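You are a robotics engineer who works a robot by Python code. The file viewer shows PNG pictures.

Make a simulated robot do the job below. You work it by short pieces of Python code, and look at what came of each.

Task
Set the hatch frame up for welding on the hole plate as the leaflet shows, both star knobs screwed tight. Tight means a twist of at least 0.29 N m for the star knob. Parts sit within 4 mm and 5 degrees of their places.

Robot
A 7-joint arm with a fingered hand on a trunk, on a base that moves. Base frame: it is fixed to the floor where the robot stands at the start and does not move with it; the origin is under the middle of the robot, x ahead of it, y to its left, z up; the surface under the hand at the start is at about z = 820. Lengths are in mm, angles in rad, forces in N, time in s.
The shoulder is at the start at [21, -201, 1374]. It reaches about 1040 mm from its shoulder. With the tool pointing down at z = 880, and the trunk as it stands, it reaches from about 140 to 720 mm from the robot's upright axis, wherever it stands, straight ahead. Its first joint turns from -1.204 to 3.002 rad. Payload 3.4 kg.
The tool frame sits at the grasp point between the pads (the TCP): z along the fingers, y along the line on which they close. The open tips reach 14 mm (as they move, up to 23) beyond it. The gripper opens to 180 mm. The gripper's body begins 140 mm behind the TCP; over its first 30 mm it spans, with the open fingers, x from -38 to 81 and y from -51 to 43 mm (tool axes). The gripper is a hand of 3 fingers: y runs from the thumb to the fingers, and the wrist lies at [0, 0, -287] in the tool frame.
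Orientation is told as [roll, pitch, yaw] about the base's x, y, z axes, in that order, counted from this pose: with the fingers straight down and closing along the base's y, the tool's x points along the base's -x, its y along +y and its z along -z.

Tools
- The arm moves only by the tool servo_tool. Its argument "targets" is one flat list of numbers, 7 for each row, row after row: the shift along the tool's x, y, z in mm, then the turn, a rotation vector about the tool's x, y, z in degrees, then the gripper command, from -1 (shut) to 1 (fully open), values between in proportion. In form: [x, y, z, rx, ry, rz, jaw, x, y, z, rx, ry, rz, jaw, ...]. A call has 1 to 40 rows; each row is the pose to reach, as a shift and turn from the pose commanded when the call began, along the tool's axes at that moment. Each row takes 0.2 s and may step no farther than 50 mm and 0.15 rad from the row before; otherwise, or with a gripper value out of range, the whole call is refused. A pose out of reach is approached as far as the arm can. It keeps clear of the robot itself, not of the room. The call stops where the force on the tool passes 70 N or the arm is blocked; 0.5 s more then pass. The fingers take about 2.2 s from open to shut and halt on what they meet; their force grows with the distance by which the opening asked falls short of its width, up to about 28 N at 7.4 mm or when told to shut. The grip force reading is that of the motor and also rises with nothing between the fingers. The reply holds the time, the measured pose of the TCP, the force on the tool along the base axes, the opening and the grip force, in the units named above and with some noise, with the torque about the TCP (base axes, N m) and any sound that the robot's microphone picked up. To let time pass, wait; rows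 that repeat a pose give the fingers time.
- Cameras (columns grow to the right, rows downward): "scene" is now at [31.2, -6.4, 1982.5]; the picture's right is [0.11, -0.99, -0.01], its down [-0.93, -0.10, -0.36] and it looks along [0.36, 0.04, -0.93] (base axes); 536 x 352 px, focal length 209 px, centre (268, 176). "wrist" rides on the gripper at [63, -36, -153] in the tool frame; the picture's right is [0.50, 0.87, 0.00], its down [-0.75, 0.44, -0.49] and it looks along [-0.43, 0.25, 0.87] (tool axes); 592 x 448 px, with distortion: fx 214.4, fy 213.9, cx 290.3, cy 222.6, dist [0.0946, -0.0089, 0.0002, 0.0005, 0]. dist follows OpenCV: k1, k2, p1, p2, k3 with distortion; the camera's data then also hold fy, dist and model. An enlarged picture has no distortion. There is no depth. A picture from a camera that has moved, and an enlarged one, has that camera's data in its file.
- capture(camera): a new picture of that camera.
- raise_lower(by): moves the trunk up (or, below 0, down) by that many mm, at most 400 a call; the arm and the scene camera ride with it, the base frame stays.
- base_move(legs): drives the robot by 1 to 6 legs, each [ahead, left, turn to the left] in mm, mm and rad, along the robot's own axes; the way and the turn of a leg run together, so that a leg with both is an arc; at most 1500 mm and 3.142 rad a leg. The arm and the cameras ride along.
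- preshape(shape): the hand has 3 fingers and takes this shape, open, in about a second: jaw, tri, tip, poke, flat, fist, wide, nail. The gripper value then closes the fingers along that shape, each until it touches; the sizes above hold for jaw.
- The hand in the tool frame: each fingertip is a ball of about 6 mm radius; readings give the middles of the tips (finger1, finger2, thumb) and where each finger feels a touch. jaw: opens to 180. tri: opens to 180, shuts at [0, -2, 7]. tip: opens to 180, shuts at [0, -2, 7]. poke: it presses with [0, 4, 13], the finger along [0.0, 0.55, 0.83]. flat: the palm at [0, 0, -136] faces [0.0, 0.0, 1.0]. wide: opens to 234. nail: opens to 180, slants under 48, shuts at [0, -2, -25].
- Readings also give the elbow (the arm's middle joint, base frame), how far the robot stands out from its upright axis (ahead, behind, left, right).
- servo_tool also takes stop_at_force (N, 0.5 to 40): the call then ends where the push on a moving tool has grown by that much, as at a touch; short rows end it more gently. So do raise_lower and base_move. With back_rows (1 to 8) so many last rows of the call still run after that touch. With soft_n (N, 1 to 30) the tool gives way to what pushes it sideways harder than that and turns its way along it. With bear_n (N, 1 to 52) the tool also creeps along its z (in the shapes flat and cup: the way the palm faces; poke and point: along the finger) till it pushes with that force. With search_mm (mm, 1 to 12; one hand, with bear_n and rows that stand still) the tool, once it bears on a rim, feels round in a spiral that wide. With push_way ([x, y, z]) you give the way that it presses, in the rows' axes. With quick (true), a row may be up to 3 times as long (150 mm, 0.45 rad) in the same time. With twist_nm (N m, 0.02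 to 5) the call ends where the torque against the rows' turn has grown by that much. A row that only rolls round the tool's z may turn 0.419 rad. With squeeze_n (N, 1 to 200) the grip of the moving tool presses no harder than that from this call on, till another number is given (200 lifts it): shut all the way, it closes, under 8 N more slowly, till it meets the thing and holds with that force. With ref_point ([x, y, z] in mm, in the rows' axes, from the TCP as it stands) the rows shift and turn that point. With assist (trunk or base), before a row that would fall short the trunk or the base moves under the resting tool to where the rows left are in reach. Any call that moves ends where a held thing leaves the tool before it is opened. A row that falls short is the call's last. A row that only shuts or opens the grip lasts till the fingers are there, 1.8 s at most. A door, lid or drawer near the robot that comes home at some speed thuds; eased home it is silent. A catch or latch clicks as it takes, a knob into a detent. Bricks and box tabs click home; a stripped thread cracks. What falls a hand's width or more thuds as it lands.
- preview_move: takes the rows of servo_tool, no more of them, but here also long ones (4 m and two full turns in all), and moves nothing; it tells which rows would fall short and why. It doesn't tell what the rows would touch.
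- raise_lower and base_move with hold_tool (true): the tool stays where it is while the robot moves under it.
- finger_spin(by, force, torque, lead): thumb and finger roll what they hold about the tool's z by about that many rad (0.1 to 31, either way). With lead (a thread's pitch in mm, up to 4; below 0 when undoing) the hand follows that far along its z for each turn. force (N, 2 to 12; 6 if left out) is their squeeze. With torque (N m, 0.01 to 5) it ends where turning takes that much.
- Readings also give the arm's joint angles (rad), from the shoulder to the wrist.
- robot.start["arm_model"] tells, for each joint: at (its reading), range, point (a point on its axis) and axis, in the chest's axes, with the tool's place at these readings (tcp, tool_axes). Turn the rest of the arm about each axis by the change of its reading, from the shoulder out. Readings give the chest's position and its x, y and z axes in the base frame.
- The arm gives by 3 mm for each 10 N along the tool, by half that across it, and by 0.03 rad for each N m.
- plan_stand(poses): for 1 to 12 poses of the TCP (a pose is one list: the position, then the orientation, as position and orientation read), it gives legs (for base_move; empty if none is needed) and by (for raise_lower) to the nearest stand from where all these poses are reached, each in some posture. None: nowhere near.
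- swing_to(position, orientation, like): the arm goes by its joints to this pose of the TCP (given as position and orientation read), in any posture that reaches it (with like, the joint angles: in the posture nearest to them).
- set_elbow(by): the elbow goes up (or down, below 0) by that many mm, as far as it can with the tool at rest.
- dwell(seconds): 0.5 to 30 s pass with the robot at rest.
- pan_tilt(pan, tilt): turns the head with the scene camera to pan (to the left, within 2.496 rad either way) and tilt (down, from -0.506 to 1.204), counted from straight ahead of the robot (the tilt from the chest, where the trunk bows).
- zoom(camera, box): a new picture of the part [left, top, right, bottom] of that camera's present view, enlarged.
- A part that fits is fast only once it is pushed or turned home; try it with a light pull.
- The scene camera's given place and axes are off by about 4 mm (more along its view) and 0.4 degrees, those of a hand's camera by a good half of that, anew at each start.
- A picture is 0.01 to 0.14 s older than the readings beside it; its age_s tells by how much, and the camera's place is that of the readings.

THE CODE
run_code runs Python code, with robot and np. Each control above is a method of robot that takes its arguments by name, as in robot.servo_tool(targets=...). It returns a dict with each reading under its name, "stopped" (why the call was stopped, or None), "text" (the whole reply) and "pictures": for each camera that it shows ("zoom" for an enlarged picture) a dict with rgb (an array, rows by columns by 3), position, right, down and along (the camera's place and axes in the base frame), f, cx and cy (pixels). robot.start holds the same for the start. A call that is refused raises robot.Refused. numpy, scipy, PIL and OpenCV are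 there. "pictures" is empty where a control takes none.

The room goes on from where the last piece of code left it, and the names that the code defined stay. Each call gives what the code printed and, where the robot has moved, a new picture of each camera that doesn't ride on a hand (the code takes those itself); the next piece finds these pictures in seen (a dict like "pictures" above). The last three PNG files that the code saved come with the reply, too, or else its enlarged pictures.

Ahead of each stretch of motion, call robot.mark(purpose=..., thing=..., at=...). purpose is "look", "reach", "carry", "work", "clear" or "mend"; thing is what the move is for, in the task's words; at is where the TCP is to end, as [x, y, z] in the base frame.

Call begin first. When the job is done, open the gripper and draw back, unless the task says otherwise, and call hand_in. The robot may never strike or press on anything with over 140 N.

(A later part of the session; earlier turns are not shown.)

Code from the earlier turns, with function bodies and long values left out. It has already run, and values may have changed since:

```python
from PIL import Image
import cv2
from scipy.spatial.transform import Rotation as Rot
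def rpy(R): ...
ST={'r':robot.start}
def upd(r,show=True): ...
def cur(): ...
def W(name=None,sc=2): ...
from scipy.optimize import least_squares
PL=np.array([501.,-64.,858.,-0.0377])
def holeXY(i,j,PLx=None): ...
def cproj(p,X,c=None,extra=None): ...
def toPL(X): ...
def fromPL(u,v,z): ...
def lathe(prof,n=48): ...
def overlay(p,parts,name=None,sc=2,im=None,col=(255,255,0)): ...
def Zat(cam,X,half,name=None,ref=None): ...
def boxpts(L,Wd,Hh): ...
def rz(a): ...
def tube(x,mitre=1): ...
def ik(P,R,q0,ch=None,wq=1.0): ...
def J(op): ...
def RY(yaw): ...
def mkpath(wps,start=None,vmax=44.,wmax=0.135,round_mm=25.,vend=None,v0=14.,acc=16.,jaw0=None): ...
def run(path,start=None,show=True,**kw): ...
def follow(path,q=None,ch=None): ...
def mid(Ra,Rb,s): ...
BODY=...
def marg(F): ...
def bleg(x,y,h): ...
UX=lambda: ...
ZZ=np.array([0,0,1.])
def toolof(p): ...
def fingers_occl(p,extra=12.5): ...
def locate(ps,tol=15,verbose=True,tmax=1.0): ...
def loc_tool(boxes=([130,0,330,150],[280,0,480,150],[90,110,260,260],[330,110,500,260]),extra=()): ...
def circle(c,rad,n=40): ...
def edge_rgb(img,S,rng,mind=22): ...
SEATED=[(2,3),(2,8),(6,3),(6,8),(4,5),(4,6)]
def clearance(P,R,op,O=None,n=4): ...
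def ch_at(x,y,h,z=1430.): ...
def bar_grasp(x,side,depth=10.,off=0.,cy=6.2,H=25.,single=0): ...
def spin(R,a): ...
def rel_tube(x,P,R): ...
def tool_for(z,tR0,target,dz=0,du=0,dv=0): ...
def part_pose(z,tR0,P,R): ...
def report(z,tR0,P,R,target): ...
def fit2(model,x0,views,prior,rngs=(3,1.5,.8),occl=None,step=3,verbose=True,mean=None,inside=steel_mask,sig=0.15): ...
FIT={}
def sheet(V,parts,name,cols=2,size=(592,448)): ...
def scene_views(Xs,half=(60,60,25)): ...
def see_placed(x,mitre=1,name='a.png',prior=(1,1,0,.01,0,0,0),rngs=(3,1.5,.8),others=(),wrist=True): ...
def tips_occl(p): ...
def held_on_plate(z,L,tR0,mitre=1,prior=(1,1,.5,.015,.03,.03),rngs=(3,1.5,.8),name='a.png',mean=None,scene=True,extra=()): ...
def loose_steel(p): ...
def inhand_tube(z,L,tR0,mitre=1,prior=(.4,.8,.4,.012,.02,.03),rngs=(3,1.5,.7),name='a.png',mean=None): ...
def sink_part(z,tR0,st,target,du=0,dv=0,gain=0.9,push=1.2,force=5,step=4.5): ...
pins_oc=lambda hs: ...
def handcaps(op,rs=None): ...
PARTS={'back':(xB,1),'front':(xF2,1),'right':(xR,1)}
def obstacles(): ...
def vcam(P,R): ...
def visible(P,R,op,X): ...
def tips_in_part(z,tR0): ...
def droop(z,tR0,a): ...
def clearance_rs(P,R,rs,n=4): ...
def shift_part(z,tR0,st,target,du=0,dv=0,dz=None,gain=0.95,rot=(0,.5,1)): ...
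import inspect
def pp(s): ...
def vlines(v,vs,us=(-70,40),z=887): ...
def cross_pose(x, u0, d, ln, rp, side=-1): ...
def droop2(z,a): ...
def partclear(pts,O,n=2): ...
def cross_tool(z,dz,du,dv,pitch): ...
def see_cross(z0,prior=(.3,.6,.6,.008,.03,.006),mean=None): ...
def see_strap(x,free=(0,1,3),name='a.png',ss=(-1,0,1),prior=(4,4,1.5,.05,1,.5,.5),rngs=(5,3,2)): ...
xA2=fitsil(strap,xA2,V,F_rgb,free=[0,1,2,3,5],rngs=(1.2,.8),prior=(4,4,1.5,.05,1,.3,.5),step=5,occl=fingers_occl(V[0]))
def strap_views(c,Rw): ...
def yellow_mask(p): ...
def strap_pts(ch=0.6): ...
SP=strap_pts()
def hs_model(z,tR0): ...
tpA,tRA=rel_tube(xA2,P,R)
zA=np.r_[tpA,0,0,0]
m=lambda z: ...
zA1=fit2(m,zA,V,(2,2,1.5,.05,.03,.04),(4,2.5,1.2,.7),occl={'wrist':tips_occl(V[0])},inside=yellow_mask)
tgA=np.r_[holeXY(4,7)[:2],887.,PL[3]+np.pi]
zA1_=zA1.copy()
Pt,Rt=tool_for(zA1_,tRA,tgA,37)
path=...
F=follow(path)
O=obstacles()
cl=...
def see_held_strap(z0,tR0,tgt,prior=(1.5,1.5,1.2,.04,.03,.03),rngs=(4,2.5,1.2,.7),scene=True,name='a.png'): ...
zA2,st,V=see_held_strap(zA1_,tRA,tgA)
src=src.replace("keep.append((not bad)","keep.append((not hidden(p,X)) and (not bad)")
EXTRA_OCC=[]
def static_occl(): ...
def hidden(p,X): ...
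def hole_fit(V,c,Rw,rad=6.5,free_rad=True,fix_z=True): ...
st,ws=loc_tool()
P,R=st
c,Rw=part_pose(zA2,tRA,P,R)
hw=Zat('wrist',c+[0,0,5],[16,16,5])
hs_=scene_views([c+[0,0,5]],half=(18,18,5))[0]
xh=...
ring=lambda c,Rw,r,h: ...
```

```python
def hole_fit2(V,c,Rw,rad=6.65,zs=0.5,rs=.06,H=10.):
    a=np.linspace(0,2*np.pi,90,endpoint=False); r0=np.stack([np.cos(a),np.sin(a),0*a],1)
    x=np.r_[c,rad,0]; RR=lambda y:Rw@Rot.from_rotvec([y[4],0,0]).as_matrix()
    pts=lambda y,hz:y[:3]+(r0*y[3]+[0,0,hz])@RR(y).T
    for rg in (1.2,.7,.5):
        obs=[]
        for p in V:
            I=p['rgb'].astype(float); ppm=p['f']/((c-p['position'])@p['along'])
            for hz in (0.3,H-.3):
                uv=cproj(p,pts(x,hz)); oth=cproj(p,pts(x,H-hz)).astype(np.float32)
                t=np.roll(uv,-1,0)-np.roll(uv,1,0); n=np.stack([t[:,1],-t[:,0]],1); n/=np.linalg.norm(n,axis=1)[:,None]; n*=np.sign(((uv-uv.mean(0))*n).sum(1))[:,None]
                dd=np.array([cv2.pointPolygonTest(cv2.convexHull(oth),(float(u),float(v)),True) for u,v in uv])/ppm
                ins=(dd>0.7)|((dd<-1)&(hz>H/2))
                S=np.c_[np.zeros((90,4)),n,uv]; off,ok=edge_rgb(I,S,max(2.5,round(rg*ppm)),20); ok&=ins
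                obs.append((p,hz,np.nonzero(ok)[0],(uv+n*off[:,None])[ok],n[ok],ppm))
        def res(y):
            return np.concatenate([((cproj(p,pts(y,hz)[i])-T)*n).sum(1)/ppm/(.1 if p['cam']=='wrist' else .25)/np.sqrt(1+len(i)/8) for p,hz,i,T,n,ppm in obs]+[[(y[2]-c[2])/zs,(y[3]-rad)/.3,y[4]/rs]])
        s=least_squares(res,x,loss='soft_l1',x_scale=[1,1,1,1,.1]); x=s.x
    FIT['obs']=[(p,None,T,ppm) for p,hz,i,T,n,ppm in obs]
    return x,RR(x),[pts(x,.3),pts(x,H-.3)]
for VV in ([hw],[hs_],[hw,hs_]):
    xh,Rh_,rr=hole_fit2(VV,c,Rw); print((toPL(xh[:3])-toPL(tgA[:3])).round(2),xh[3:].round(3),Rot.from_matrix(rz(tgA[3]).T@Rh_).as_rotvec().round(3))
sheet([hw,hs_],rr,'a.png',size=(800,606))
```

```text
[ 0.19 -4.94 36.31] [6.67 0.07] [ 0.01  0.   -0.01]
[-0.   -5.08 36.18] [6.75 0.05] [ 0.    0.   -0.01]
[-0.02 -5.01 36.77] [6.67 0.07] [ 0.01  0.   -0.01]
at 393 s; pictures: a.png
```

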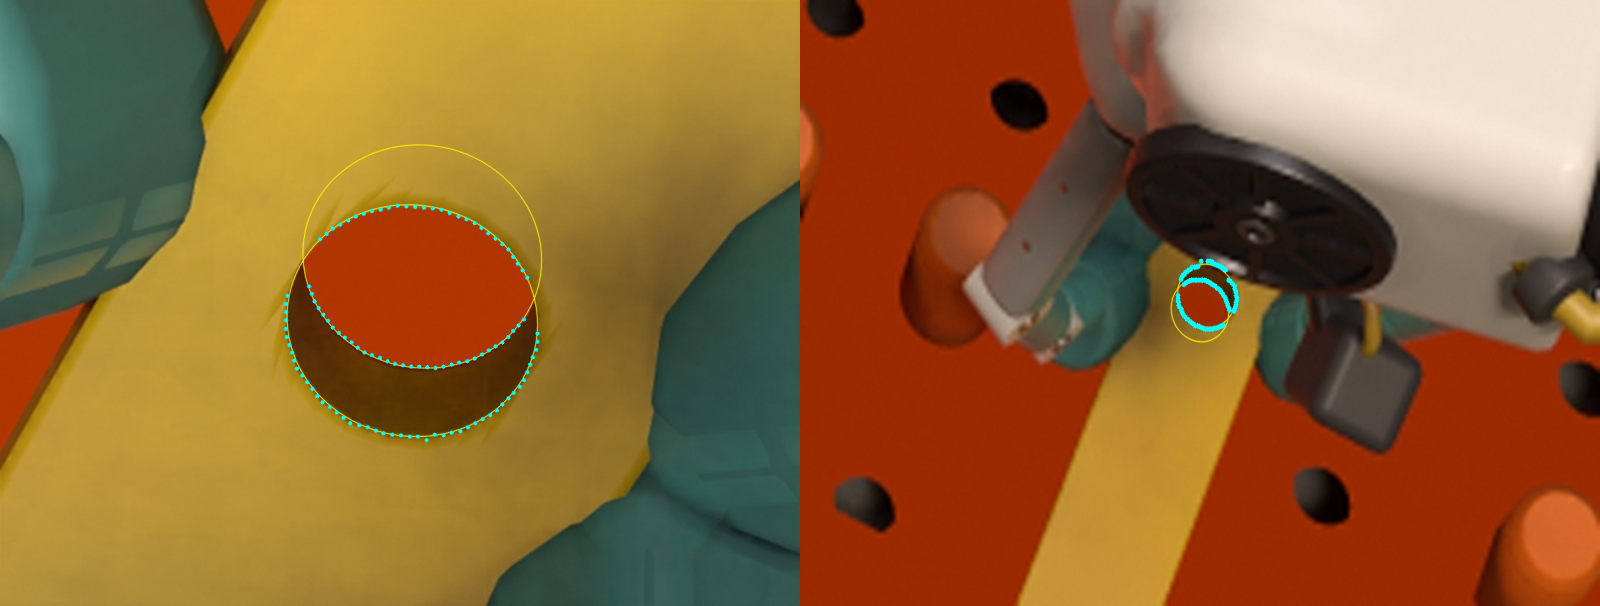

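```python
def z_from_world(c,Rw,tR0,st):
    P,R=st; return np.r_[R.T@(c-P),Rot.from_matrix(R.T@Rw@tR0.T).as_rotvec()]
def see_hole(z,tR0,tgt,name='a.png',scene=True,**kw):
    P,R=cur(); EXTRA_OCC[:]=STRAPS+[hs_model(z,tR0)@R.T+P]
    st,ws=loc_tool(); c,Rw=part_pose(z,tR0,*st)
    hw=Zat('wrist',c+[0,0,5],[16,16,5]); hw['ex']=ws[0].get('ex',np.zeros(6)); VV=[hw]+(scene_views([c+[0,0,5]],half=(18,18,5)) if scene else [])
    xh,Rh_,rr=hole_fit2(VV,c,Rw,**kw); z=z_from_world(xh[:3],Rh_,tR0,st); report(z,tR0,*st,tgt); sheet(VV,rr,name,size=(800,606)); return z,st
STRAPS=[]
zA3=z_from_world(xh[:3],Rh_,tRA,st)
P,R=st; Pt,Rt=tool_for(zA3,tRA,tgA,30.5,0,-0.9)
path=[(P*(1-s)+Pt*s+ZZ*(P[2]-Pt[2])*(s-s**2),mid(R,Rt,s),-1) for s in (.35,.75,1,1)]
run(path,start=st,stop_at_force=4)
zA4,st=see_hole(zA3,tRA,tgA,rs=.02)
```

```text
t 394.9 stop None pos [498.5, -117.6, 926.3] ori [-0.003, 0.014, -0.006] F [-0.4, 0.2, -4.2] M [0.06, 0.0, 0.03] open 33.4 gf 27.5
    fingertips: [[3.1, 5.1, 3.5], [-4.9, 3.8, 4.0], [0.7, -31.6, 5.8]] | touch: [[2.7, 1.3, 5.0], [-4.0, 1.2, 3.5], [-0.5, -30.1, 5.9]] | joint angles: [1.045, 0.888, -1.616, 2.171, 1.047, -1.4, 0.075] | joints allow a turn about the tool's z of: [3.491, -3.142] | stops so far: 1
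located by 10 holes: shift [ 0.37  0.81 -0.5 ] turn [ 1.  -1.  -1.7] mrad; rms 0.06
part - place: u,v,z [ 0.47 -0.6  31.18] roll,pitch,yaw [-0.0026, 0.0024, 0.0002]
at 395 s; pictures: scene, a.png
```

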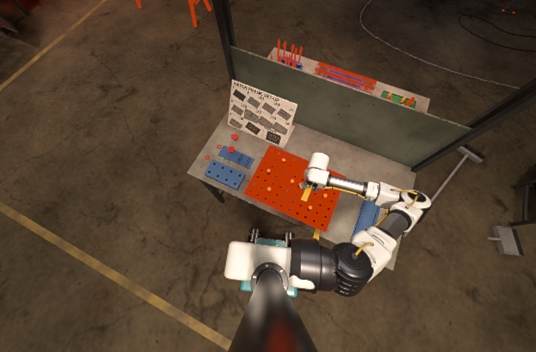

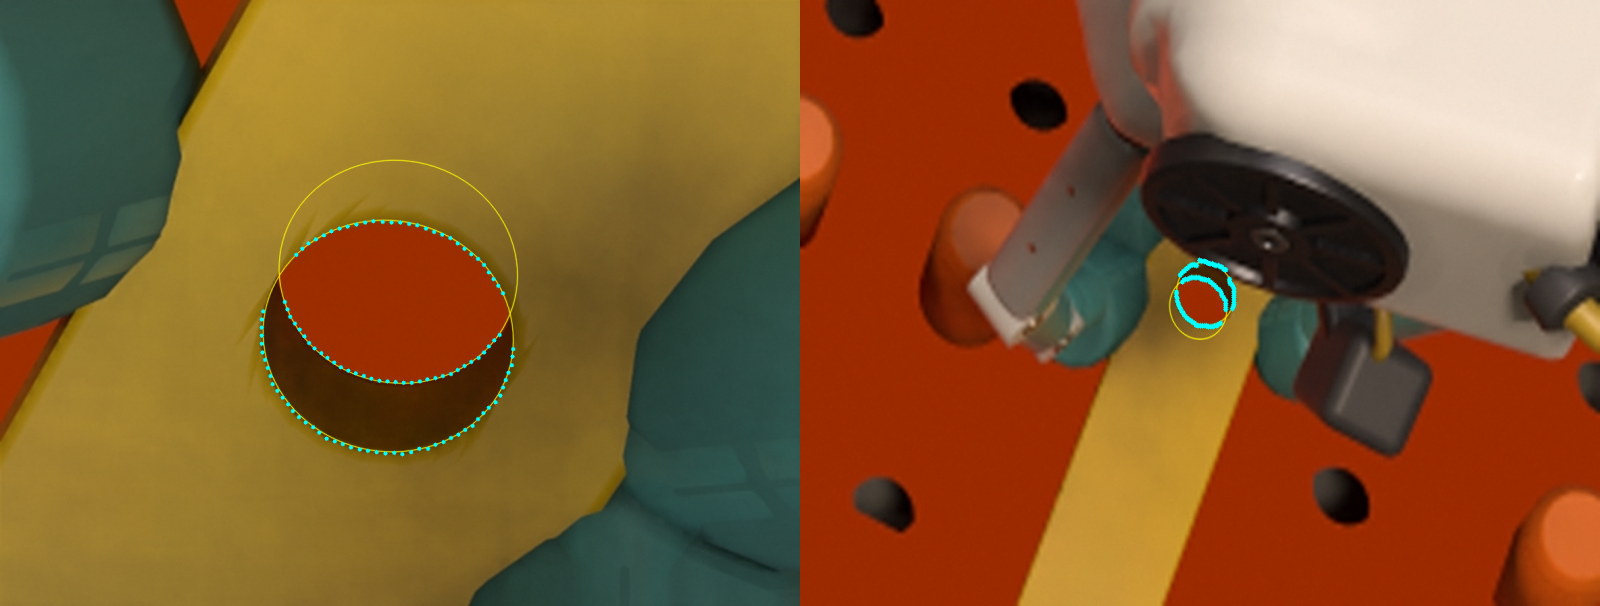

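```python
d,e=report(zA4,tRA,*st,tgA)
def sink_strap(z,tR0,st,tgt,d,force=5):
    hs=[d[2]-1,d[2]-2.5,26.5,24.5,21.5,17.5,13,8.5,5,2.5,.8,-.8,-.8]
    path=[tool_for(z,tR0,tgt,h,d[0]*.1,d[1]*.1)+(-1,) for h in hs]
    return run(path,start=st,stop_at_force=force)
sink_strap(zA4,tRA,st,tgA,d)
st,ws=loc_tool(); report(zA4,tRA,*st,tgA); p=W('a.png')
```

```text
part - place: u,v,z [ 0.47 -0.6  31.18] roll,pitch,yaw [-0.0026, 0.0024, 0.0002]
t 397.7 stop None pos [499.5, -117.3, 895.8] ori [-0.005, 0.015, -0.007] F [-2.9, -0.6, -0.9] M [0.0, 0.02, -0.03] open 33.6 gf 28.0
    fingertips: [[4.0, 3.2, 5.6], [-4.8, 2.7, 3.9], [-0.2, -32.5, 6.4]] | touch: [[2.8, 1.3, 4.7], [-4.1, 1.0, 3.6], [-0.9, -29.4, 6.2]] | joint angles: [1.004, 0.866, -1.634, 2.11, 1.002, -1.358, 0.059] | joints allow a turn about the tool's z of: [3.665, -3.316] | stops so far: 1
located by 4 holes: shift [ 0.28 -0.42  0.45] turn [-0.2 -0.1 -0.4] mrad; rms 0.06
part - place: u,v,z [ 1.37 -0.39  1.15] roll,pitch,yaw [-0.0011, -0.0002, -0.0006]
at 398 s; pictures: scene, a.png
```

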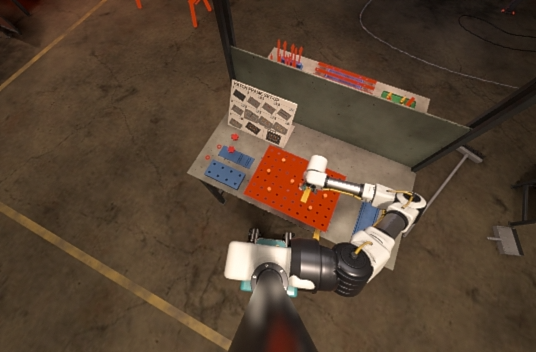

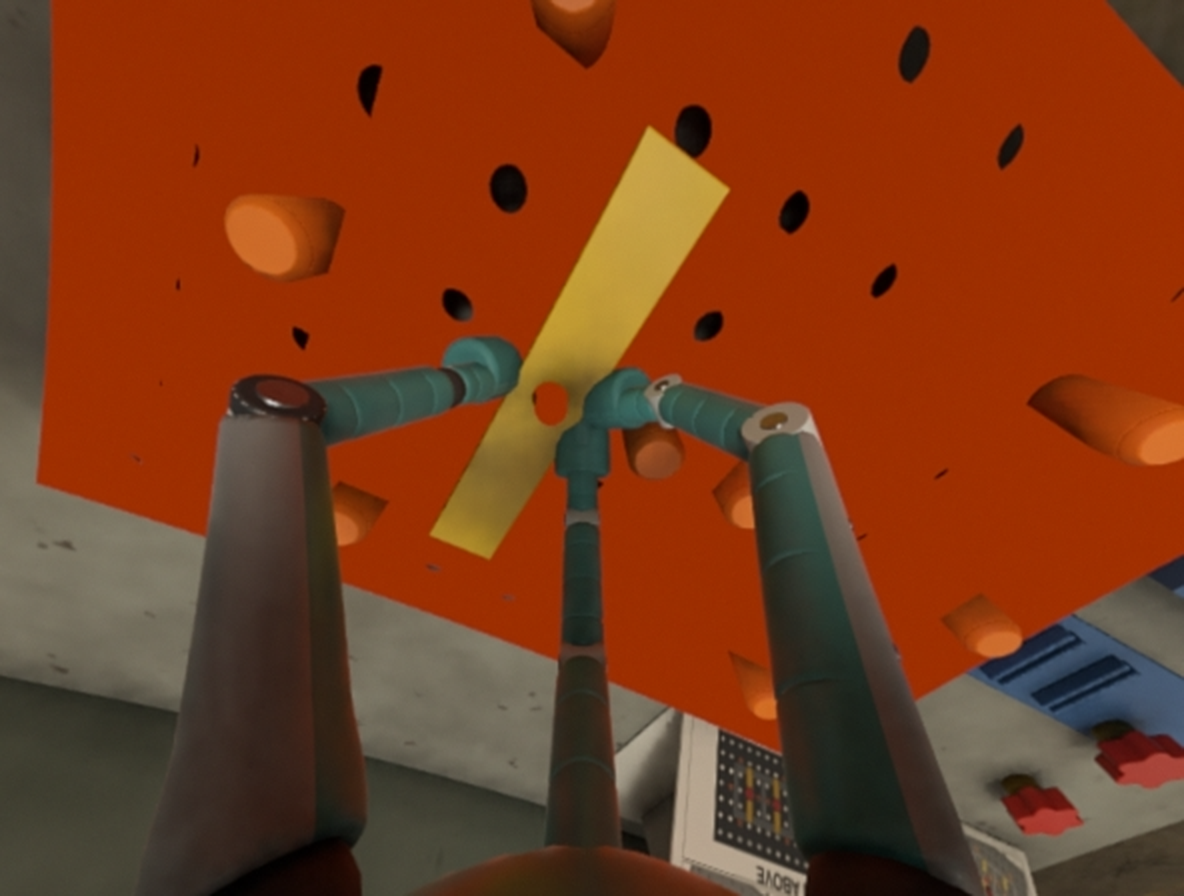

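```python
xSA=np.r_[holeXY(4,7)[:2],887.,PL[3]+np.pi,175,30,10]
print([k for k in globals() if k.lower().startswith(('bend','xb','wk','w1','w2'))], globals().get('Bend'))
xSB=np.r_[fromPL(-239+87.5*np.cos(.1),-222+87.5*np.sin(.1),820),PL[3]+.1,175,30,10]
def strap_pose(x,u0,d,ln,side,cy=11.5):
    ex=rz(x[3])[:,0]; P,R=bar_grasp(x,side,depth=d,off=u0,cy=0,H=10.)
    piv=P-ZZ*7; R=Rot.from_rotvec(np.cross(ZZ,ex*np.sign(u0))*ln).as_matrix()@R
    return piv-R@np.array([0,-cy,7]),R
PB1,RB1=strap_pose(xSB,-62.5,6,.3,+1); print(PB1,rpy(RB1),toPL(PB1))
exB=rz(xSB[3])[:,0]
xS4=np.r_[holeXY(4,4)[:2],887.,PL[3],175,30,10]
PB4,RB4=strap_pose(xS4,-18,6,.43,+1)
RB3=Rot.from_rotvec(np.cross(ZZ,-exB)*.13).as_matrix()@RB1
P0,R0_=cur()
seqB=[(P0+ZZ*70,R0_),(PB1+[60,40,110],spin(R0_,-1.6)),(PB1+ZZ*50,RB1),(PB1,RB1),(PB1-exB*75,RB1),(PB1-exB*75+ZZ*60,RB3),(fromPL(-150,-80,950),RB4),(PB4+ZZ*40,RB4),(PB4,RB4)]
keys=[(np.array([560,500,830.]),0),(np.array([462,531,830.]),0),(np.array([654,429,850.]),0),(np.array([562,407,850.]),0),(np.r_[holeXY(4,4)[:2],975],0),(np.r_[holeXY(4,7)[:2],975],0),(np.r_[holeXY(4,4)[:2],900],0)]
for stand in ((-11,244,.3),(10,260,.3),(0,280,.3),(20,260,.15),(30,270,0.)):
    ch=ch_at(*stand); q=np.array(ST['r']['joint angles'])
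    x0,y0,h0=ST['r']['robot x, y, heading']
    for s in np.linspace(0,1,6)[1:]:
        q,e=ik(P0+ZZ*70,R0_,q,ch_at(x0+(stand[0]-x0)*s,y0+(stand[1]-y0)*s,h0+(stand[2]-h0)*s))
    path=mkpath([(p,r,0) for p,r in seqB[1:]],start=seqB[0],jaw0=0); F=follow(path,q,ch)
    out=[]
    for X,yw in keys:
        qq,e=ik(X,RY(0.3),q,ch); qq,e=ik(X,RY(0.3),qq,ch); out.append((round(float(qq[3]),2),round(float(e),1)))
    print(stand,marg(F).round(2),F[:,7].max().round(1),'q7',F[:,6].min().round(2),F[:,6].max().round(2),out)
```

```text
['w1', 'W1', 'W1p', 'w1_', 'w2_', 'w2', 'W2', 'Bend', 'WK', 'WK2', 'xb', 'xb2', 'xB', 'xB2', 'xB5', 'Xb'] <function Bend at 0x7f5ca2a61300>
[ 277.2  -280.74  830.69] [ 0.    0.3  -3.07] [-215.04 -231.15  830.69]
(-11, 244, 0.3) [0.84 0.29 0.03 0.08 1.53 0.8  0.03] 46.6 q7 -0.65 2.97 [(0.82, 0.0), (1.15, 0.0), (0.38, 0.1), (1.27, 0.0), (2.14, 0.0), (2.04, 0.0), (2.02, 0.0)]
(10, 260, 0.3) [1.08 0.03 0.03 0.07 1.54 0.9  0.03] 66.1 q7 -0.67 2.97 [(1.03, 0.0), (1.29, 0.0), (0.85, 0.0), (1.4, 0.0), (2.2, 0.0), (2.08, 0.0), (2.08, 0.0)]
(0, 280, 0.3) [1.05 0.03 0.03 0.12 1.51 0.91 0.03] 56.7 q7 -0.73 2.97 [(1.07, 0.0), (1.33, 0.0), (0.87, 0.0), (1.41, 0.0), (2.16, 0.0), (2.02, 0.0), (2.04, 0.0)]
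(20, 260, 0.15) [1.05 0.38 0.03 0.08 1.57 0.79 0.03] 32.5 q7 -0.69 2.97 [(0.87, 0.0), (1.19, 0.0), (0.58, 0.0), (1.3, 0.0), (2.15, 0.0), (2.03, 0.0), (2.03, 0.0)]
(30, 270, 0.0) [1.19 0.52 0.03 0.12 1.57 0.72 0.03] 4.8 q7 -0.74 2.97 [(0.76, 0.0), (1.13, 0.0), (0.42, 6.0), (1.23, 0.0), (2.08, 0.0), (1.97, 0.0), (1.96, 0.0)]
at 398 s; pictures: none, as the robot has not moved
```

```python
def try_stand(stand,seq,verbose=False):
    ch=ch_at(*stand); q=np.array(ST['r']['joint angles']); x0,y0,h0=ST['r']['robot x, y, heading']
    for s in np.linspace(0,1,6)[1:]:
        q,e=ik(seq[0][0],seq[0][1],q,ch_at(x0+(stand[0]-x0)*s,y0+(stand[1]-y0)*s,h0+(stand[2]-h0)*s))
    out=[]
    for a,b in zip(seq[:-1],seq[1:]):
        path=mkpath([(b[0],b[1],0)],start=a,jaw0=0); F=follow(path,q,ch); q=F[-1,:7]; out.append(F[-1])
    return np.array(out)
for sg in (-1,1):
    seqB[1]=(PB1+[60,40,110],spin(R0_,1.6*sg))
    for stand in ((10,260,.3),(30,270,0.),(-200,-60,.3)):
        print(sg,stand); print(try_stand(stand,seqB).round(2))
```

```text
-1 (10, 260, 0.3)
[[   0.7     1.96   -1.68    2.19    1.24   -0.63    0.7     0.    120.84 -297.94 1520.13]
 [   1.42    2.25   -2.51    2.09    0.67   -0.37    2.16    0.    -38.09 -289.48 1439.73]
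 [   1.92    2.54   -2.54    2.      0.94   -0.77    1.57   10.13 -110.31 -230.9  1303.  ]
 [   1.69    2.54   -2.54    2.02    1.05   -0.58    1.5    20.18 -130.72 -237.16 1367.23]
 [   1.46    2.54   -2.54    2.12    0.89   -0.26    1.69    5.98 -137.12 -239.02 1439.34]
 [   1.39    2.13   -2.54    2.42    0.04   -0.67    2.96    0.04    5.52 -301.46 1440.27]
 [   1.71    1.64   -2.54    2.36    0.51   -0.88    2.97   49.17  196.22 -292.95 1404.28]
 [   1.65    1.58   -2.54    2.27    0.53   -0.77    2.97   66.1   218.22 -285.81 1406.55]]
-1 (30, 270, 0.0)
[[   0.79    1.68   -1.47    2.12    1.26   -0.96    0.58    0.     45.65 -314.11 1440.19]
 [   0.95    1.81   -2.1     2.04    0.49   -0.28    2.48    0.01  -13.28 -308.46 1456.3 ]
 [   1.2     1.7    -2.45    1.87    0.18   -0.2     2.8     0.02   11.75 -312.34 1419.69]
 [   1.21    1.83   -2.54    1.87   -0.11   -0.12    2.97    7.07  -35.95 -304.94 1435.39]
 [   1.29    2.07   -2.51    1.98   -0.04   -0.07    2.72    0.   -118.92 -275.57 1452.24]
 [   1.19    1.75   -2.25    2.39    0.14   -0.71    2.95    0.      1.28 -311.37 1429.14]
 [   0.29    1.11   -1.      2.29    0.38   -1.25    2.78    0.    121.6  -259.89 1247.59]
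 [   0.13    1.     -0.87    2.19    0.31   -1.23    2.69    0.     99.04 -237.92 1206.17]]
-1 (-200, -60, 0.3)
[[   1.      1.17   -1.46    2.02    1.19   -1.28    1.23    0.    124.24 -524.02 1336.46]
 [   0.26    1.3    -1.12    2.21    0.46   -1.06    2.97    0.     29.89 -575.88 1307.81]
 [   0.08    1.17   -0.96    2.08    0.39   -1.04    2.89    0.      9.16 -562.5  1258.25]
 [  -0.34    1.11   -0.66    2.21    0.22   -1.09    2.88    0.    -60.44 -576.52 1245.45]
 [  -0.64    0.91   -0.29    2.37    0.07   -1.18    2.69    0.   -148.76 -565.7  1218.96]
 [   0.08    0.31   -0.41    2.1     0.01   -1.73    2.37    0.    -38.05 -327.02 1063.81]
 [   0.48    0.04   -0.48    1.46   -0.05   -1.57    2.35    0.     70.87 -184.34 1103.03]
 [   0.46    0.04   -0.49    1.38   -0.06   -1.47    2.37    0.     62.61 -185.72 1098.01]]
1 (10, 260, 0.3)
[[   0.47    1.97   -1.55    2.21    1.14   -0.55   -2.36    0.    144.93 -290.15 1537.97]
 [   1.16    2.07   -2.41    1.79   -1.08    0.07   -2.21    0.01   36.38 -304.15 1476.19]
 [   1.26    1.93   -2.54    1.68   -1.51    0.02   -1.71    7.63   79.33 -309.79 1442.57]
 [   0.55    1.75   -2.25    1.68   -1.59   -0.41   -1.42    0.    161.45 -301.5  1459.03]
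 [   0.25    1.83   -2.07    1.78   -1.57   -0.66   -1.45    0.    167.67 -295.18 1498.32]
 [  -0.12    1.94   -1.41    2.29   -0.65   -0.63   -2.17    0.    213.44 -271.65 1539.93]
 [   0.84    1.49   -1.81    2.35    0.23   -1.     -2.97    0.03  238.23 -275.78 1385.65]
 [   0.76    1.43   -1.8     2.25    0.16   -0.96   -2.91    0.    249.92 -267.03 1364.34]]
1 (30, 270, 0.0)
[[   0.79    1.68   -1.48    2.15    1.2    -0.96   -2.57    0.     44.96 -314.11 1439.97]
 [   0.19    1.78   -1.47    1.82   -0.66   -0.03   -2.52    0.01   43.49 -310.95 1480.88]
 [   0.31    1.66   -1.58    1.68   -0.86   -0.01   -2.35    0.02   48.87 -314.22 1432.08]
 [   1.28    1.82   -2.54    1.71   -1.01    0.04   -2.4     0.32  -33.63 -305.47 1428.98]
 [   1.45    2.13   -2.46    1.8    -1.18    0.21   -2.45    0.01 -139.21 -265.74 1430.06]
 [   1.44    1.76   -2.1     2.22   -2.36    0.72   -0.73    0.      2.18 -311.37 1421.7 ]
 [   1.18    1.18   -1.72    2.08   -2.39    1.02   -0.36    0.    210.73 -271.21 1360.75]
 [   1.06    1.14   -1.67    2.01   -2.47    0.98   -0.35    0.    213.72 -263.8  1336.21]]
1 (-200, -60, 0.3)
[[   1.12    1.16   -1.61    2.02    1.19   -1.26   -1.93    0.    134.58 -519.14 1350.98]
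 [   1.41    1.28   -2.43    2.2     0.39   -0.86   -2.97    0.01  102.38 -553.5  1387.09]
 [   1.16    1.22   -2.26    2.07    0.31   -0.82   -2.93    0.    108.81 -541.51 1351.86]
 [   0.92    1.31   -2.13    2.19    0.11   -0.91   -2.85    0.     71.19 -564.52 1340.73]
 [   0.77    1.42   -1.99    2.34   -0.07   -1.01   -2.83    0.     37.37 -587.35 1359.91]
 [   1.15    0.99   -1.87    2.19    0.53   -1.29   -2.88    0.    170.68 -470.32 1326.52]
 [   1.37    0.53   -1.99    1.63    0.85   -1.1    -2.95    0.    248.21 -304.17 1348.42]
 [   1.34    0.48   -2.06    1.55    0.83   -1.02   -2.91    0.    247.1  -289.52 1335.1 ]]
at 398 s; pictures: none, as the robot has not moved
```

```python
PB1,RB1=strap_pose(xSB,-62.5,6,.3,-1); PB4,RB4=strap_pose(xS4,-18,6,.43,-1); print(PB1,rpy(RB1),PB4,rpy(RB4))
RB3=Rot.from_rotvec(np.cross(ZZ,-exB)*.13).as_matrix()@RB1
x0,y0,h0=ST['r']['robot x, y, heading']
for stand in ((-200,-80,.3),(-170,40,.3),(-120,140,.3),(10,260,.3)):
    D=np.array([stand[0]-x0,stand[1]-y0,0]); ch=ch_at(*stand)
    seq=[(P0+ZZ*70+D,R0_),(PB1+ZZ*55-exB*15,RB1),(PB1,RB1),(PB1-exB*75,RB1),(PB1-exB*75+ZZ*55,RB3),(fromPL(-150,-100,950),RB4),(PB4+ZZ*40,RB4),(PB4,RB4)]
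    q,e=ik(P0+ZZ*70,R0_,np.array(ST['r']['joint angles'])); out=[]
    for a,b in zip(seq[:-1],seq[1:]):
        F=follow(mkpath([(b[0],b[1],0)],start=a,jaw0=0),q,ch); q=F[-1,:7]; out.append(F[-1])
    print(stand); print(np.array(out).round(2))
```

```text
[ 275.6  -257.79  830.69] [-0.   -0.3   0.07] [480.83  30.91 897.36] [ 0.   -0.43 -0.03]
(-200, -80, 0.3)
[[   0.73    1.26   -1.66    2.26    0.41   -1.09    0.03    0.     74.41 -576.26 1320.93]
 [   0.64    1.17   -1.61    2.09    0.37   -1.01    0.02    0.     79.05 -559.19 1287.38]
 [   0.46    1.22   -1.59    2.22    0.17   -1.07    0.14    0.     48.71 -577.22 1285.86]
 [   0.38    1.29   -1.54    2.35   -0.02   -1.15    0.21    0.     32.66 -593.7  1305.48]
 [   0.71    0.95   -1.35    2.18    0.46   -1.45    0.04    0.    124.06 -496.6  1248.35]
 [   0.99    0.42   -1.42    1.5     0.62   -1.38   -0.09    0.    206.77 -295.41 1234.47]
 [   0.95    0.39   -1.45    1.42    0.58   -1.3    -0.09    0.    198.98 -287.47 1220.87]]
(-170, 40, 0.3)
[[   0.6     1.55   -1.66    2.25    0.3    -0.79   -0.      0.     39.14 -504.76 1397.7 ]
 [   0.51    1.43   -1.61    2.08    0.26   -0.74    0.03    0.     56.92 -491.23 1355.88]
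 [   0.31    1.49   -1.6     2.17   -0.02   -0.75    0.24    0.     37.15 -502.09 1371.29]
 [   0.22    1.6    -1.57    2.28   -0.28   -0.79    0.43    0.     25.37 -510.54 1411.39]
 [   0.53    1.29   -1.29    2.31    0.41   -1.21    0.02    0.     86.13 -466.82 1319.95]
 [   0.84    0.72   -1.32    1.81    0.56   -1.39   -0.12    0.    200.5  -292.52 1230.46]
 [   0.81    0.69   -1.36    1.73    0.52   -1.31   -0.11    0.    194.95 -285.62 1217.77]]
(-120, 140, 0.3)
[[   0.53    1.75   -1.79    2.16    0.03   -0.48    0.16    0.     45.76 -418.12 1462.05]
 [   0.44    1.61   -1.73    2.     -0.04   -0.45    0.26    0.     73.27 -411.37 1414.46]
 [   0.28    1.65   -1.76    2.02   -0.45   -0.48    0.63    0.     65.58 -414.1  1430.74]
 [   0.22    1.77   -1.75    2.11   -0.76   -0.56    0.89    0.     55.34 -414.42 1474.58]
 [   0.22    1.62   -1.2     2.36    0.23   -0.89    0.15    0.     84.34 -407.92 1422.56]
 [   0.61    0.96   -1.16    2.04    0.5    -1.35   -0.15    0.    188.56 -285.04 1239.12]
 [   0.58    0.93   -1.2     1.96    0.44   -1.28   -0.13    0.    184.45 -277.88 1225.76]]
(10, 260, 0.3)
[[   1.08    2.07   -2.45    1.92   -0.68   -0.09    0.53    0.     37.75 -302.55 1489.23]
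 [   1.17    1.88   -2.54    1.72   -1.32   -0.08    1.29    0.03   97.74 -309.52 1446.62]
 [   0.67    1.76   -2.35    1.74   -1.46   -0.41    1.55    0.    152.38 -303.25 1458.38]
 [   0.38    1.84   -2.18    1.83   -1.5    -0.64    1.58    0.    155.87 -298.24 1494.63]
 [   0.04    1.95   -1.55    2.25   -0.69   -0.55    0.98    0.    192.34 -277.36 1544.12]
 [   0.1     1.39   -0.99    2.37    0.27   -1.13    0.05    0.    223.29 -272.49 1337.7 ]
 [   0.08    1.32   -1.03    2.27    0.2    -1.09    0.05    0.    220.59 -264.92 1309.93]]
at 398 s; pictures: none, as the robot has not moved
```

```python
P,R=cur(); ty=R[:,1]
robot.mark(purpose='clear',thing='strap',at=[float(v) for v in P+[0,-10,62]])
P1=P-ty*6.0-UX()*0.8-ZZ*0.5
rs_=np.full(3,32.2); print(clearance_rs(P1,R,rs_))
run([(P-UX()*0.8-ZZ*0.7,R,-1),(P-ty*3-UX()*0.8-ZZ*0.6,R,J(52)),(P1,R,J(52)),(P1,R,J(52))])
V,xq=see_strap(xSA,free=(0,1,2,3))
```

```text
{'stud7': 12.2, 'plate': 19.6, 'pin46': 19.6, 'back': 23.0}
t 399.1 stop None pos [498.7, -123.1, 895.2] ori [-0.005, 0.015, -0.007] F [0.4, 0.0, -0.2] M [-0.01, 0.01, 0.01] open 67.4 gf 0.1
    fingertips: [[34.8, 17.2, 6.7], [-33.9, 18.3, 6.8], [0.5, -40.2, 6.9]] | joint angles: [0.997, 0.881, -1.635, 2.117, 0.997, -1.351, 0.052] | joints allow a turn about the tool's z of: [3.665, -3.316] | stops so far: 1
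fit [497.705, -130.904, 881.924, 3.125, 175.0, 30.0, 10.0] n [136, 185, 150] med 0.02
tips along, across, up [[33.6, -24.5, 6.7], [-35.1, -26.4, 5.6], [-1.4, 32.5, 6.3]]
at 399 s; pictures: scene, a.png
```

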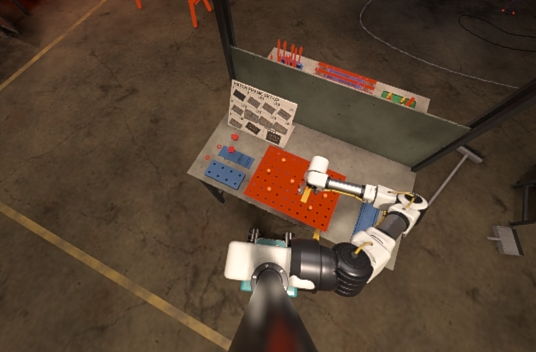

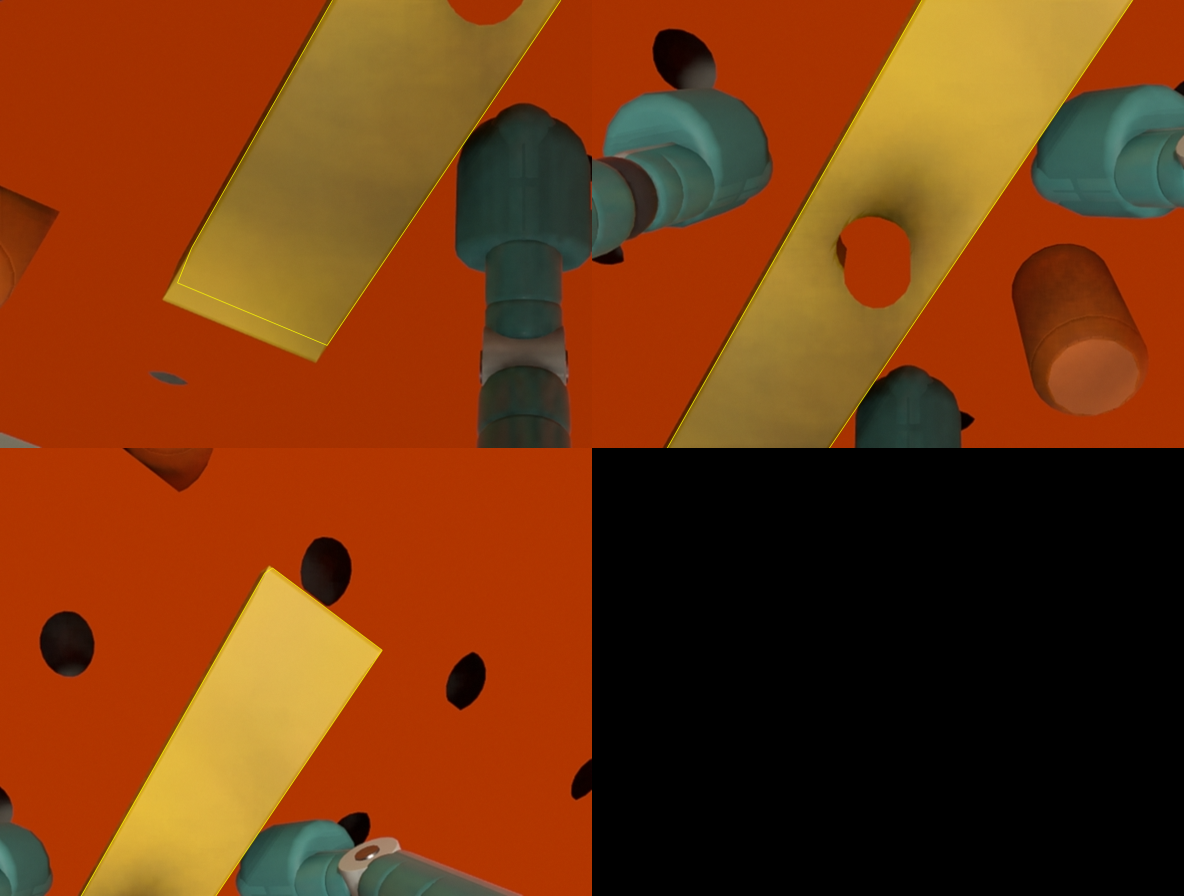

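```python
mstrap=lambda x:[SP@rz(x[3]).T+x[:3]]
def see_strap2(x,prior=(2,2,1,.03,0,0,0),rngs=(4,2.5,1.2,.7),name='a.png',loc=True,extra=(),more=(),ss=(-66,0,66)):
    V=[]
    for s in ss:
        try: V.append(Zat('wrist',x[:3]+rz(x[3])[:,0]*s+[0,0,8],[42,42,10]))
        except Exception as e: print('no view',s)
    if loc:
        st,ws=loc_tool()
        for v in V: v['ex']=ws[0].get('ex',np.zeros(6))
    P,R=toolof(V[0]); oc={'wrist':fingers_occl(V[0])+list(extra)}; oc['scene']=oc['wrist']+[BODY@R.T+P]
    V=V+list(more)
    x=fit2(mstrap,x,V,prior,rngs,occl=oc,inside=yellow_mask); sheet(V,mstrap(x),name,cols=2 if len(V)<5 else 3)
    print('on plate',toPL(x[:3]).round(2),'yaw',round(float((x[3]-PL[3]+1.57)%np.pi-1.57),4),'tips',((np.array(ST['r']['fingertips'])@R.T+P-x[:3])@rz(x[3])).round(1).tolist())
    return V,x
STRAPS[:]=mstrap(xSA); EXTRA_OCC[:]=STRAPS
V,xSA1=see_strap2(xSA)
v=Zat('wrist',np.r_[holeXY(4,7)[:2],905],[16,16,12]); v['ex']=V[0]['ex']
stud=lambda x:[lathe([(x[3],-17),(x[3],-x[4]),(x[3]-x[4],0)])+x[:3]]
xst=np.r_[holeXY(4,7)[:2],914,6,1.]
FIT['obs']=[]
xst=fit2(stud,xst,[v],(.3,.3,3,.4,.7),(2.5,1.5,.7),inside=loose_steel,occl={'wrist':[lathe([(7.2,0),(7.2,.1)])+np.r_[holeXY(4,7)[:2],897]]}); print(toPL(xst[:3]))
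sheet([v],stud(xst),'b.png',cols=1,size=(888,672))
```

```text
located by 2 holes: shift [-0.32 -0.    1.22] turn [0.1 0.2 0.1] mrad; rms 0.01
fit2 [497.477, -131.084, 884.484, 3.125, 175.0, 30.0, 10.0] sd [0.098, 0.058, 0.273, 0.001, 0.0, 0.0, 0.0] n [233, 270, 241] med 0.03
on plate [  0.62 -74.91 884.48] yaw 0.0135 tips [[33.7, -24.7, 5.5], [-34.9, -26.6, 4.4], [-1.2, 32.3, 5.0]]
fit2 [496.869, -131.239, 912.442, 5.833, 1.085] sd [0.267, 0.142, 0.936, 0.097, 0.683] n [89] med 0.1
[  0.02 -75.09 912.44]
at 399 s; pictures: a.png, b.png
```

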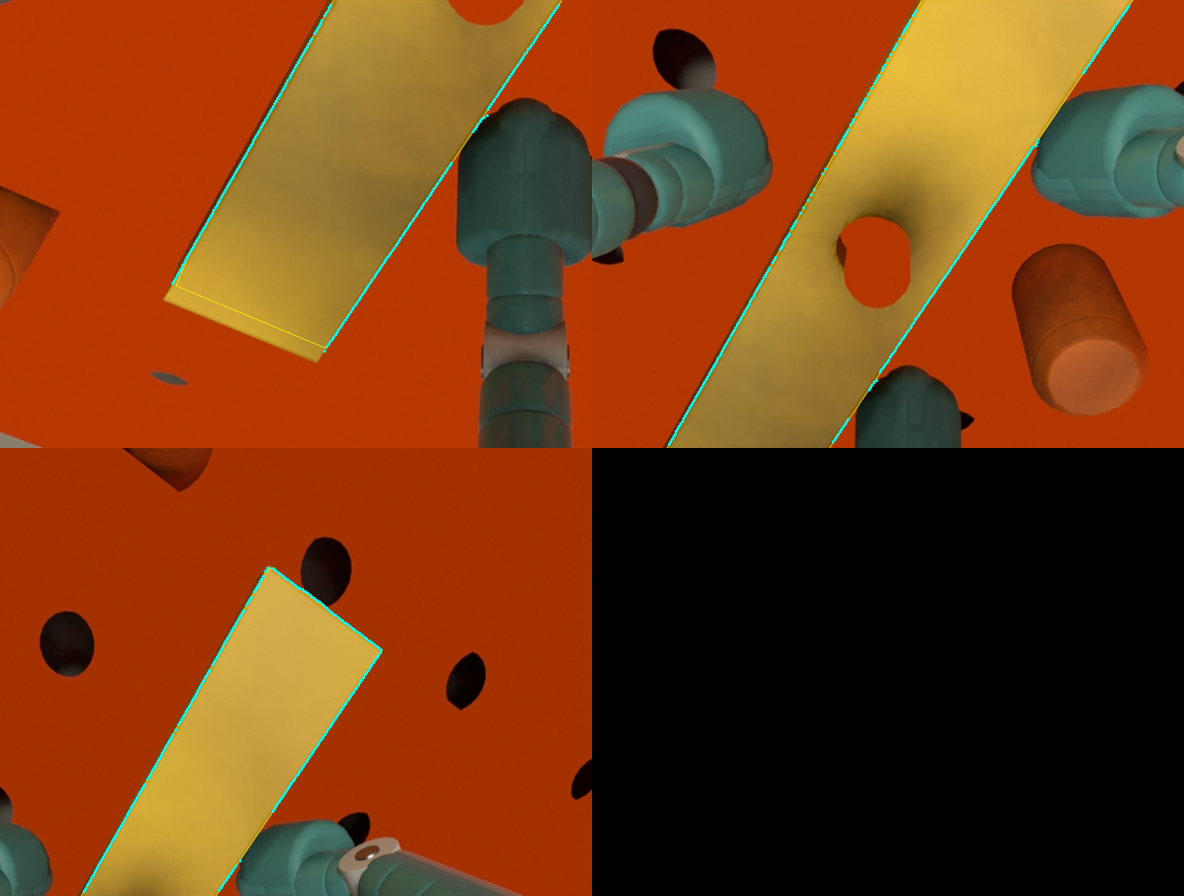

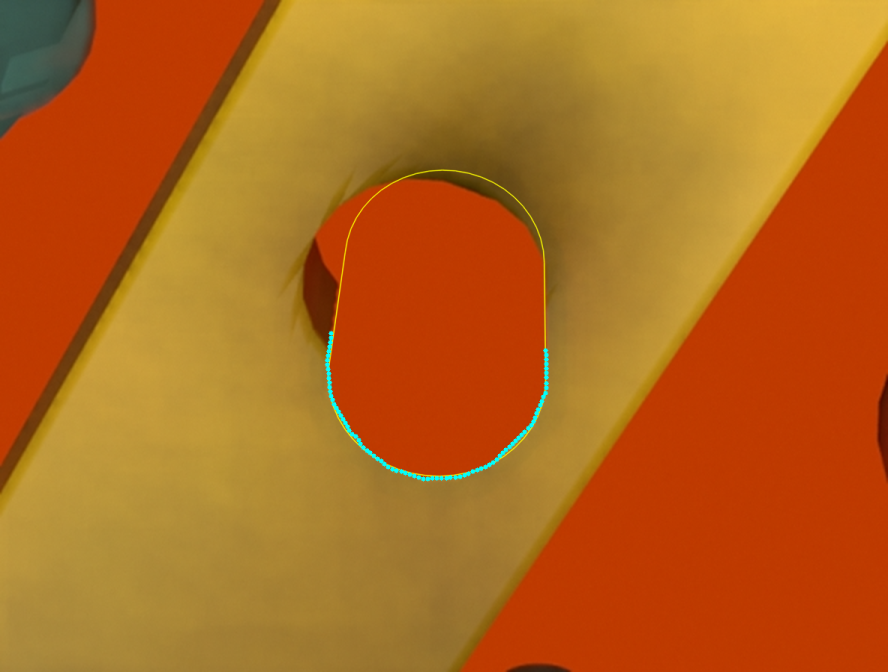

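```python
xSA=np.r_[fromPL(0.3,-75.2,887),PL[3]+0.0135,175,30,10]; STRAPS[:]=mstrap(xSA); EXTRA_OCC[:]=STRAPS
stand=(-185,0,0.3); x0,y0,h0=ST['r']['robot x, y, heading']; D=np.array([stand[0]-x0,stand[1]-y0,0])
P,R=cur(); Ppre=np.array([258,-250,948.])-D
path=mkpath([(P+ZZ*40,R,J(60)),(P+[0,-50,56],R,J(58)),(Ppre,RY(0.07),J(58))],v0=10,round_mm=20)
F=follow(path); print(len(path),marg(F).round(2),[min(clearance(p_[0],p_[1],67,n=1).items()) for p_ in path])
run(path,show=False)
robot.mark(purpose='reach',thing='second strap',at=[float(v) for v in PB1])
upd(robot.base_move(legs=[bleg(*stand)]))
print(ST['r']['robot x, y, heading'])
p=W('b.png'); s=Zat('scene',fromPL(-200,-220,830),[90,90,10],'c.png')
```

```text
9 [1.92 1.12 0.95 0.21 1.78 0.61 2.61] [('stud7', 19.5), ('stud7', 29.4), ('stud7', 34.5), ('pin49', 35.6), ('pin49', 40.1), ('pin49', 44.4), ('pin49', 56.9), ('pin49', 68.9), ('plate', 72.8)]
t 404.5 stop None pos [252.0, -255.5, 948.5] ori [0.002, 0.002, 0.072] F [-0.5, 0.0, 0.3] M [0.01, 0.01, -0.01] open 57.7 gf 0.1
    fingertips: [[32.0, 17.7, 7.2], [-30.5, 17.5, 7.8], [0.1, -36.0, 8.1]] | joint angles: [0.983, 1.442, -1.599, 2.309, 1.077, -1.189, -0.372] | stops so far: 1
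[-191.2, -4.9, 0.298]
at 404 s; pictures: scene, b.png, c.png
```

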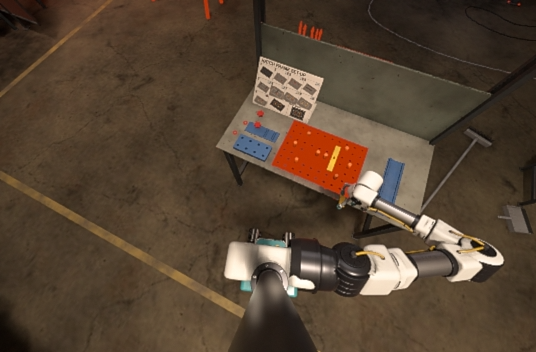

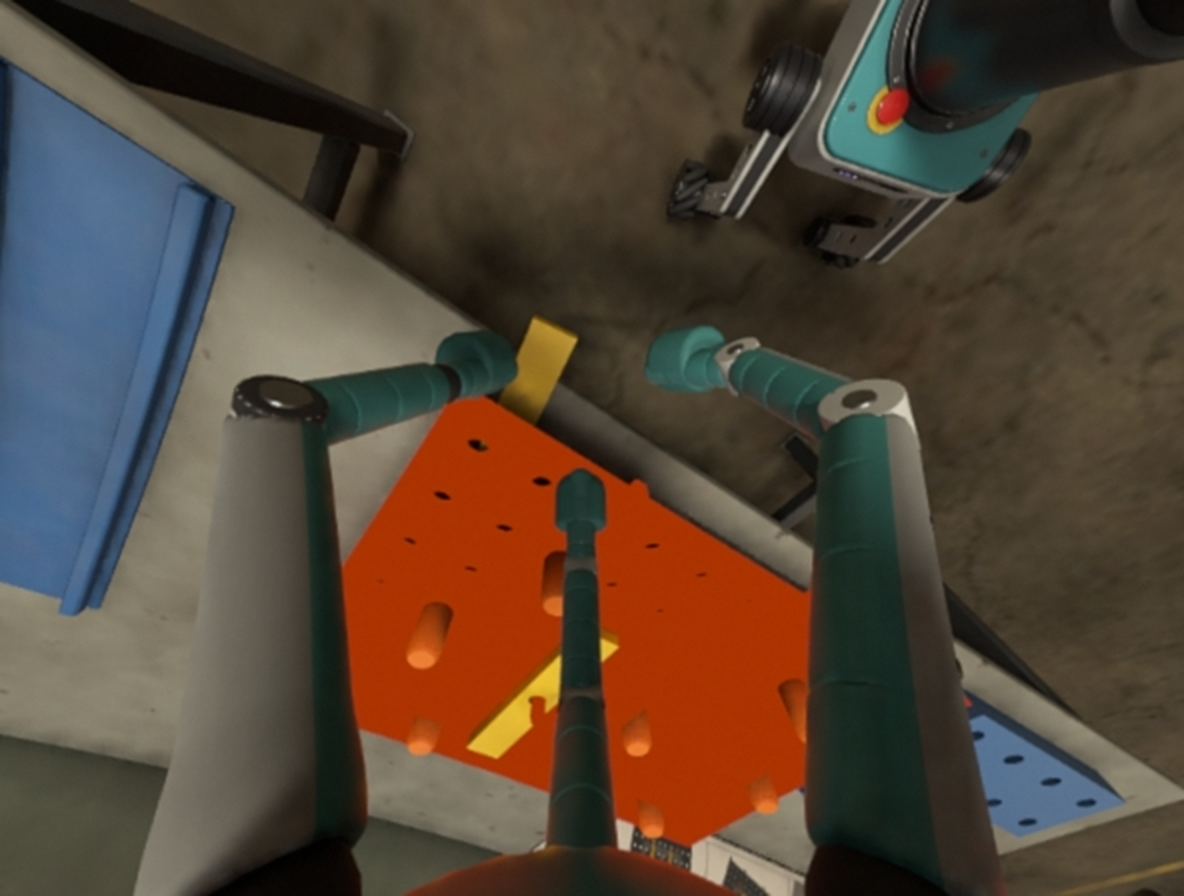

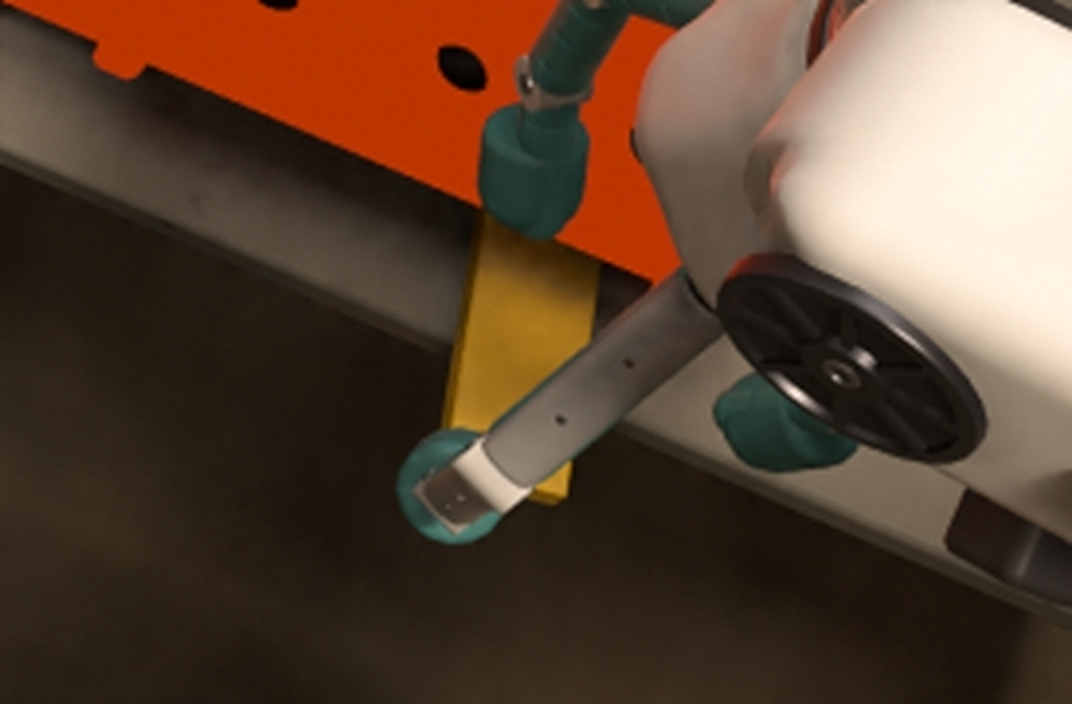

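```python
zp=[Zat('scene',holeXY(*h),[80,80,10]) for h in ((1,2),(7,2),(1,9),(7,5),(4,1))]; sB=Zat('scene',fromPL(-205,-215,830),[55,55,10]); sE=Zat('scene',fromPL(-195,-140,830),[45,45,10]); locate(zp+[sB,sE])
wB=Zat('wrist',fromPL(-205,-218,830),[45,45,10]); wE=Zat('wrist',fromPL(-195,-200,835),[70,70,20])
st,ws=loc_tool(boxes=([200,190,330,290],[280,220,400,320]),extra=[wB,wE])
TOPF=boxpts(174,29,.3)+[0,0,9.6]
mtop=lambda x:[TOPF@rz(x[3]).T+x[:3]]
platebox=np.array([fromPL(u,v,z) for u in(-175,175) for v in(-255,255) for z in (850,862)])
oc={'wrist':fingers_occl(wB)+[platebox]}; oc['scene']=oc['wrist']+[BODY@st[1].T+st[0]]
xSB1=fit2(mtop,xSB,[wB,sB],(5,5,1,.1,0,0,0),(8,5,2.5,1.2,.7),occl=oc,inside=yellow_mask)
print(toPL(xSB1[:3]),xSB1[3]-PL[3],'end',toPL(xSB1[:3]-rz(xSB1[3])[:,0]*87.5))
def ulines(v,spec,vs=(-300,-100)):
    im=overlay(v,mtop(xSB1))
    for (u,z),col in zip(spec,((255,255,255),(0,255,255),(0,255,0),(255,0,255))):
        uv=cproj(v,np.array([fromPL(u,vv,z) for vv in vs]))*2
        cv2.line(im,tuple(np.round((uv[0]-.5)*16).astype(int)),tuple(np.round((uv[1]-.5)*16).astype(int)),col,1,cv2.LINE_AA,4)
    return im
sp=((-205,820),(-175,862),(-175,850),(-200,820))
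Image.fromarray(ulines(wB,sp)).save('a.png'); Image.fromarray(ulines(sE,sp)).save('b.png')
```

```text
located by 37 holes: shift [ 0.45 -0.34  0.92] turn [-0.5 -0.8  0.4] mrad; rms 0.11
located by 9 holes: shift [0.73 0.6  0.31] turn [ 0.1  0.5 -1.8] mrad; rms 0.03
fit2 [339.059, -260.485, 822.483, 0.141, 175.0, 30.0, 10.0] sd [0.098, 0.12, 0.24, 0.003, 0.0, 0.0, 0.0] n [126, 14] med 0.02
[-153.82 -209.04  822.48] 0.17142604914212717 end [-240.03 -223.97  822.48]
at 404 s; pictures: a.png, b.png
```

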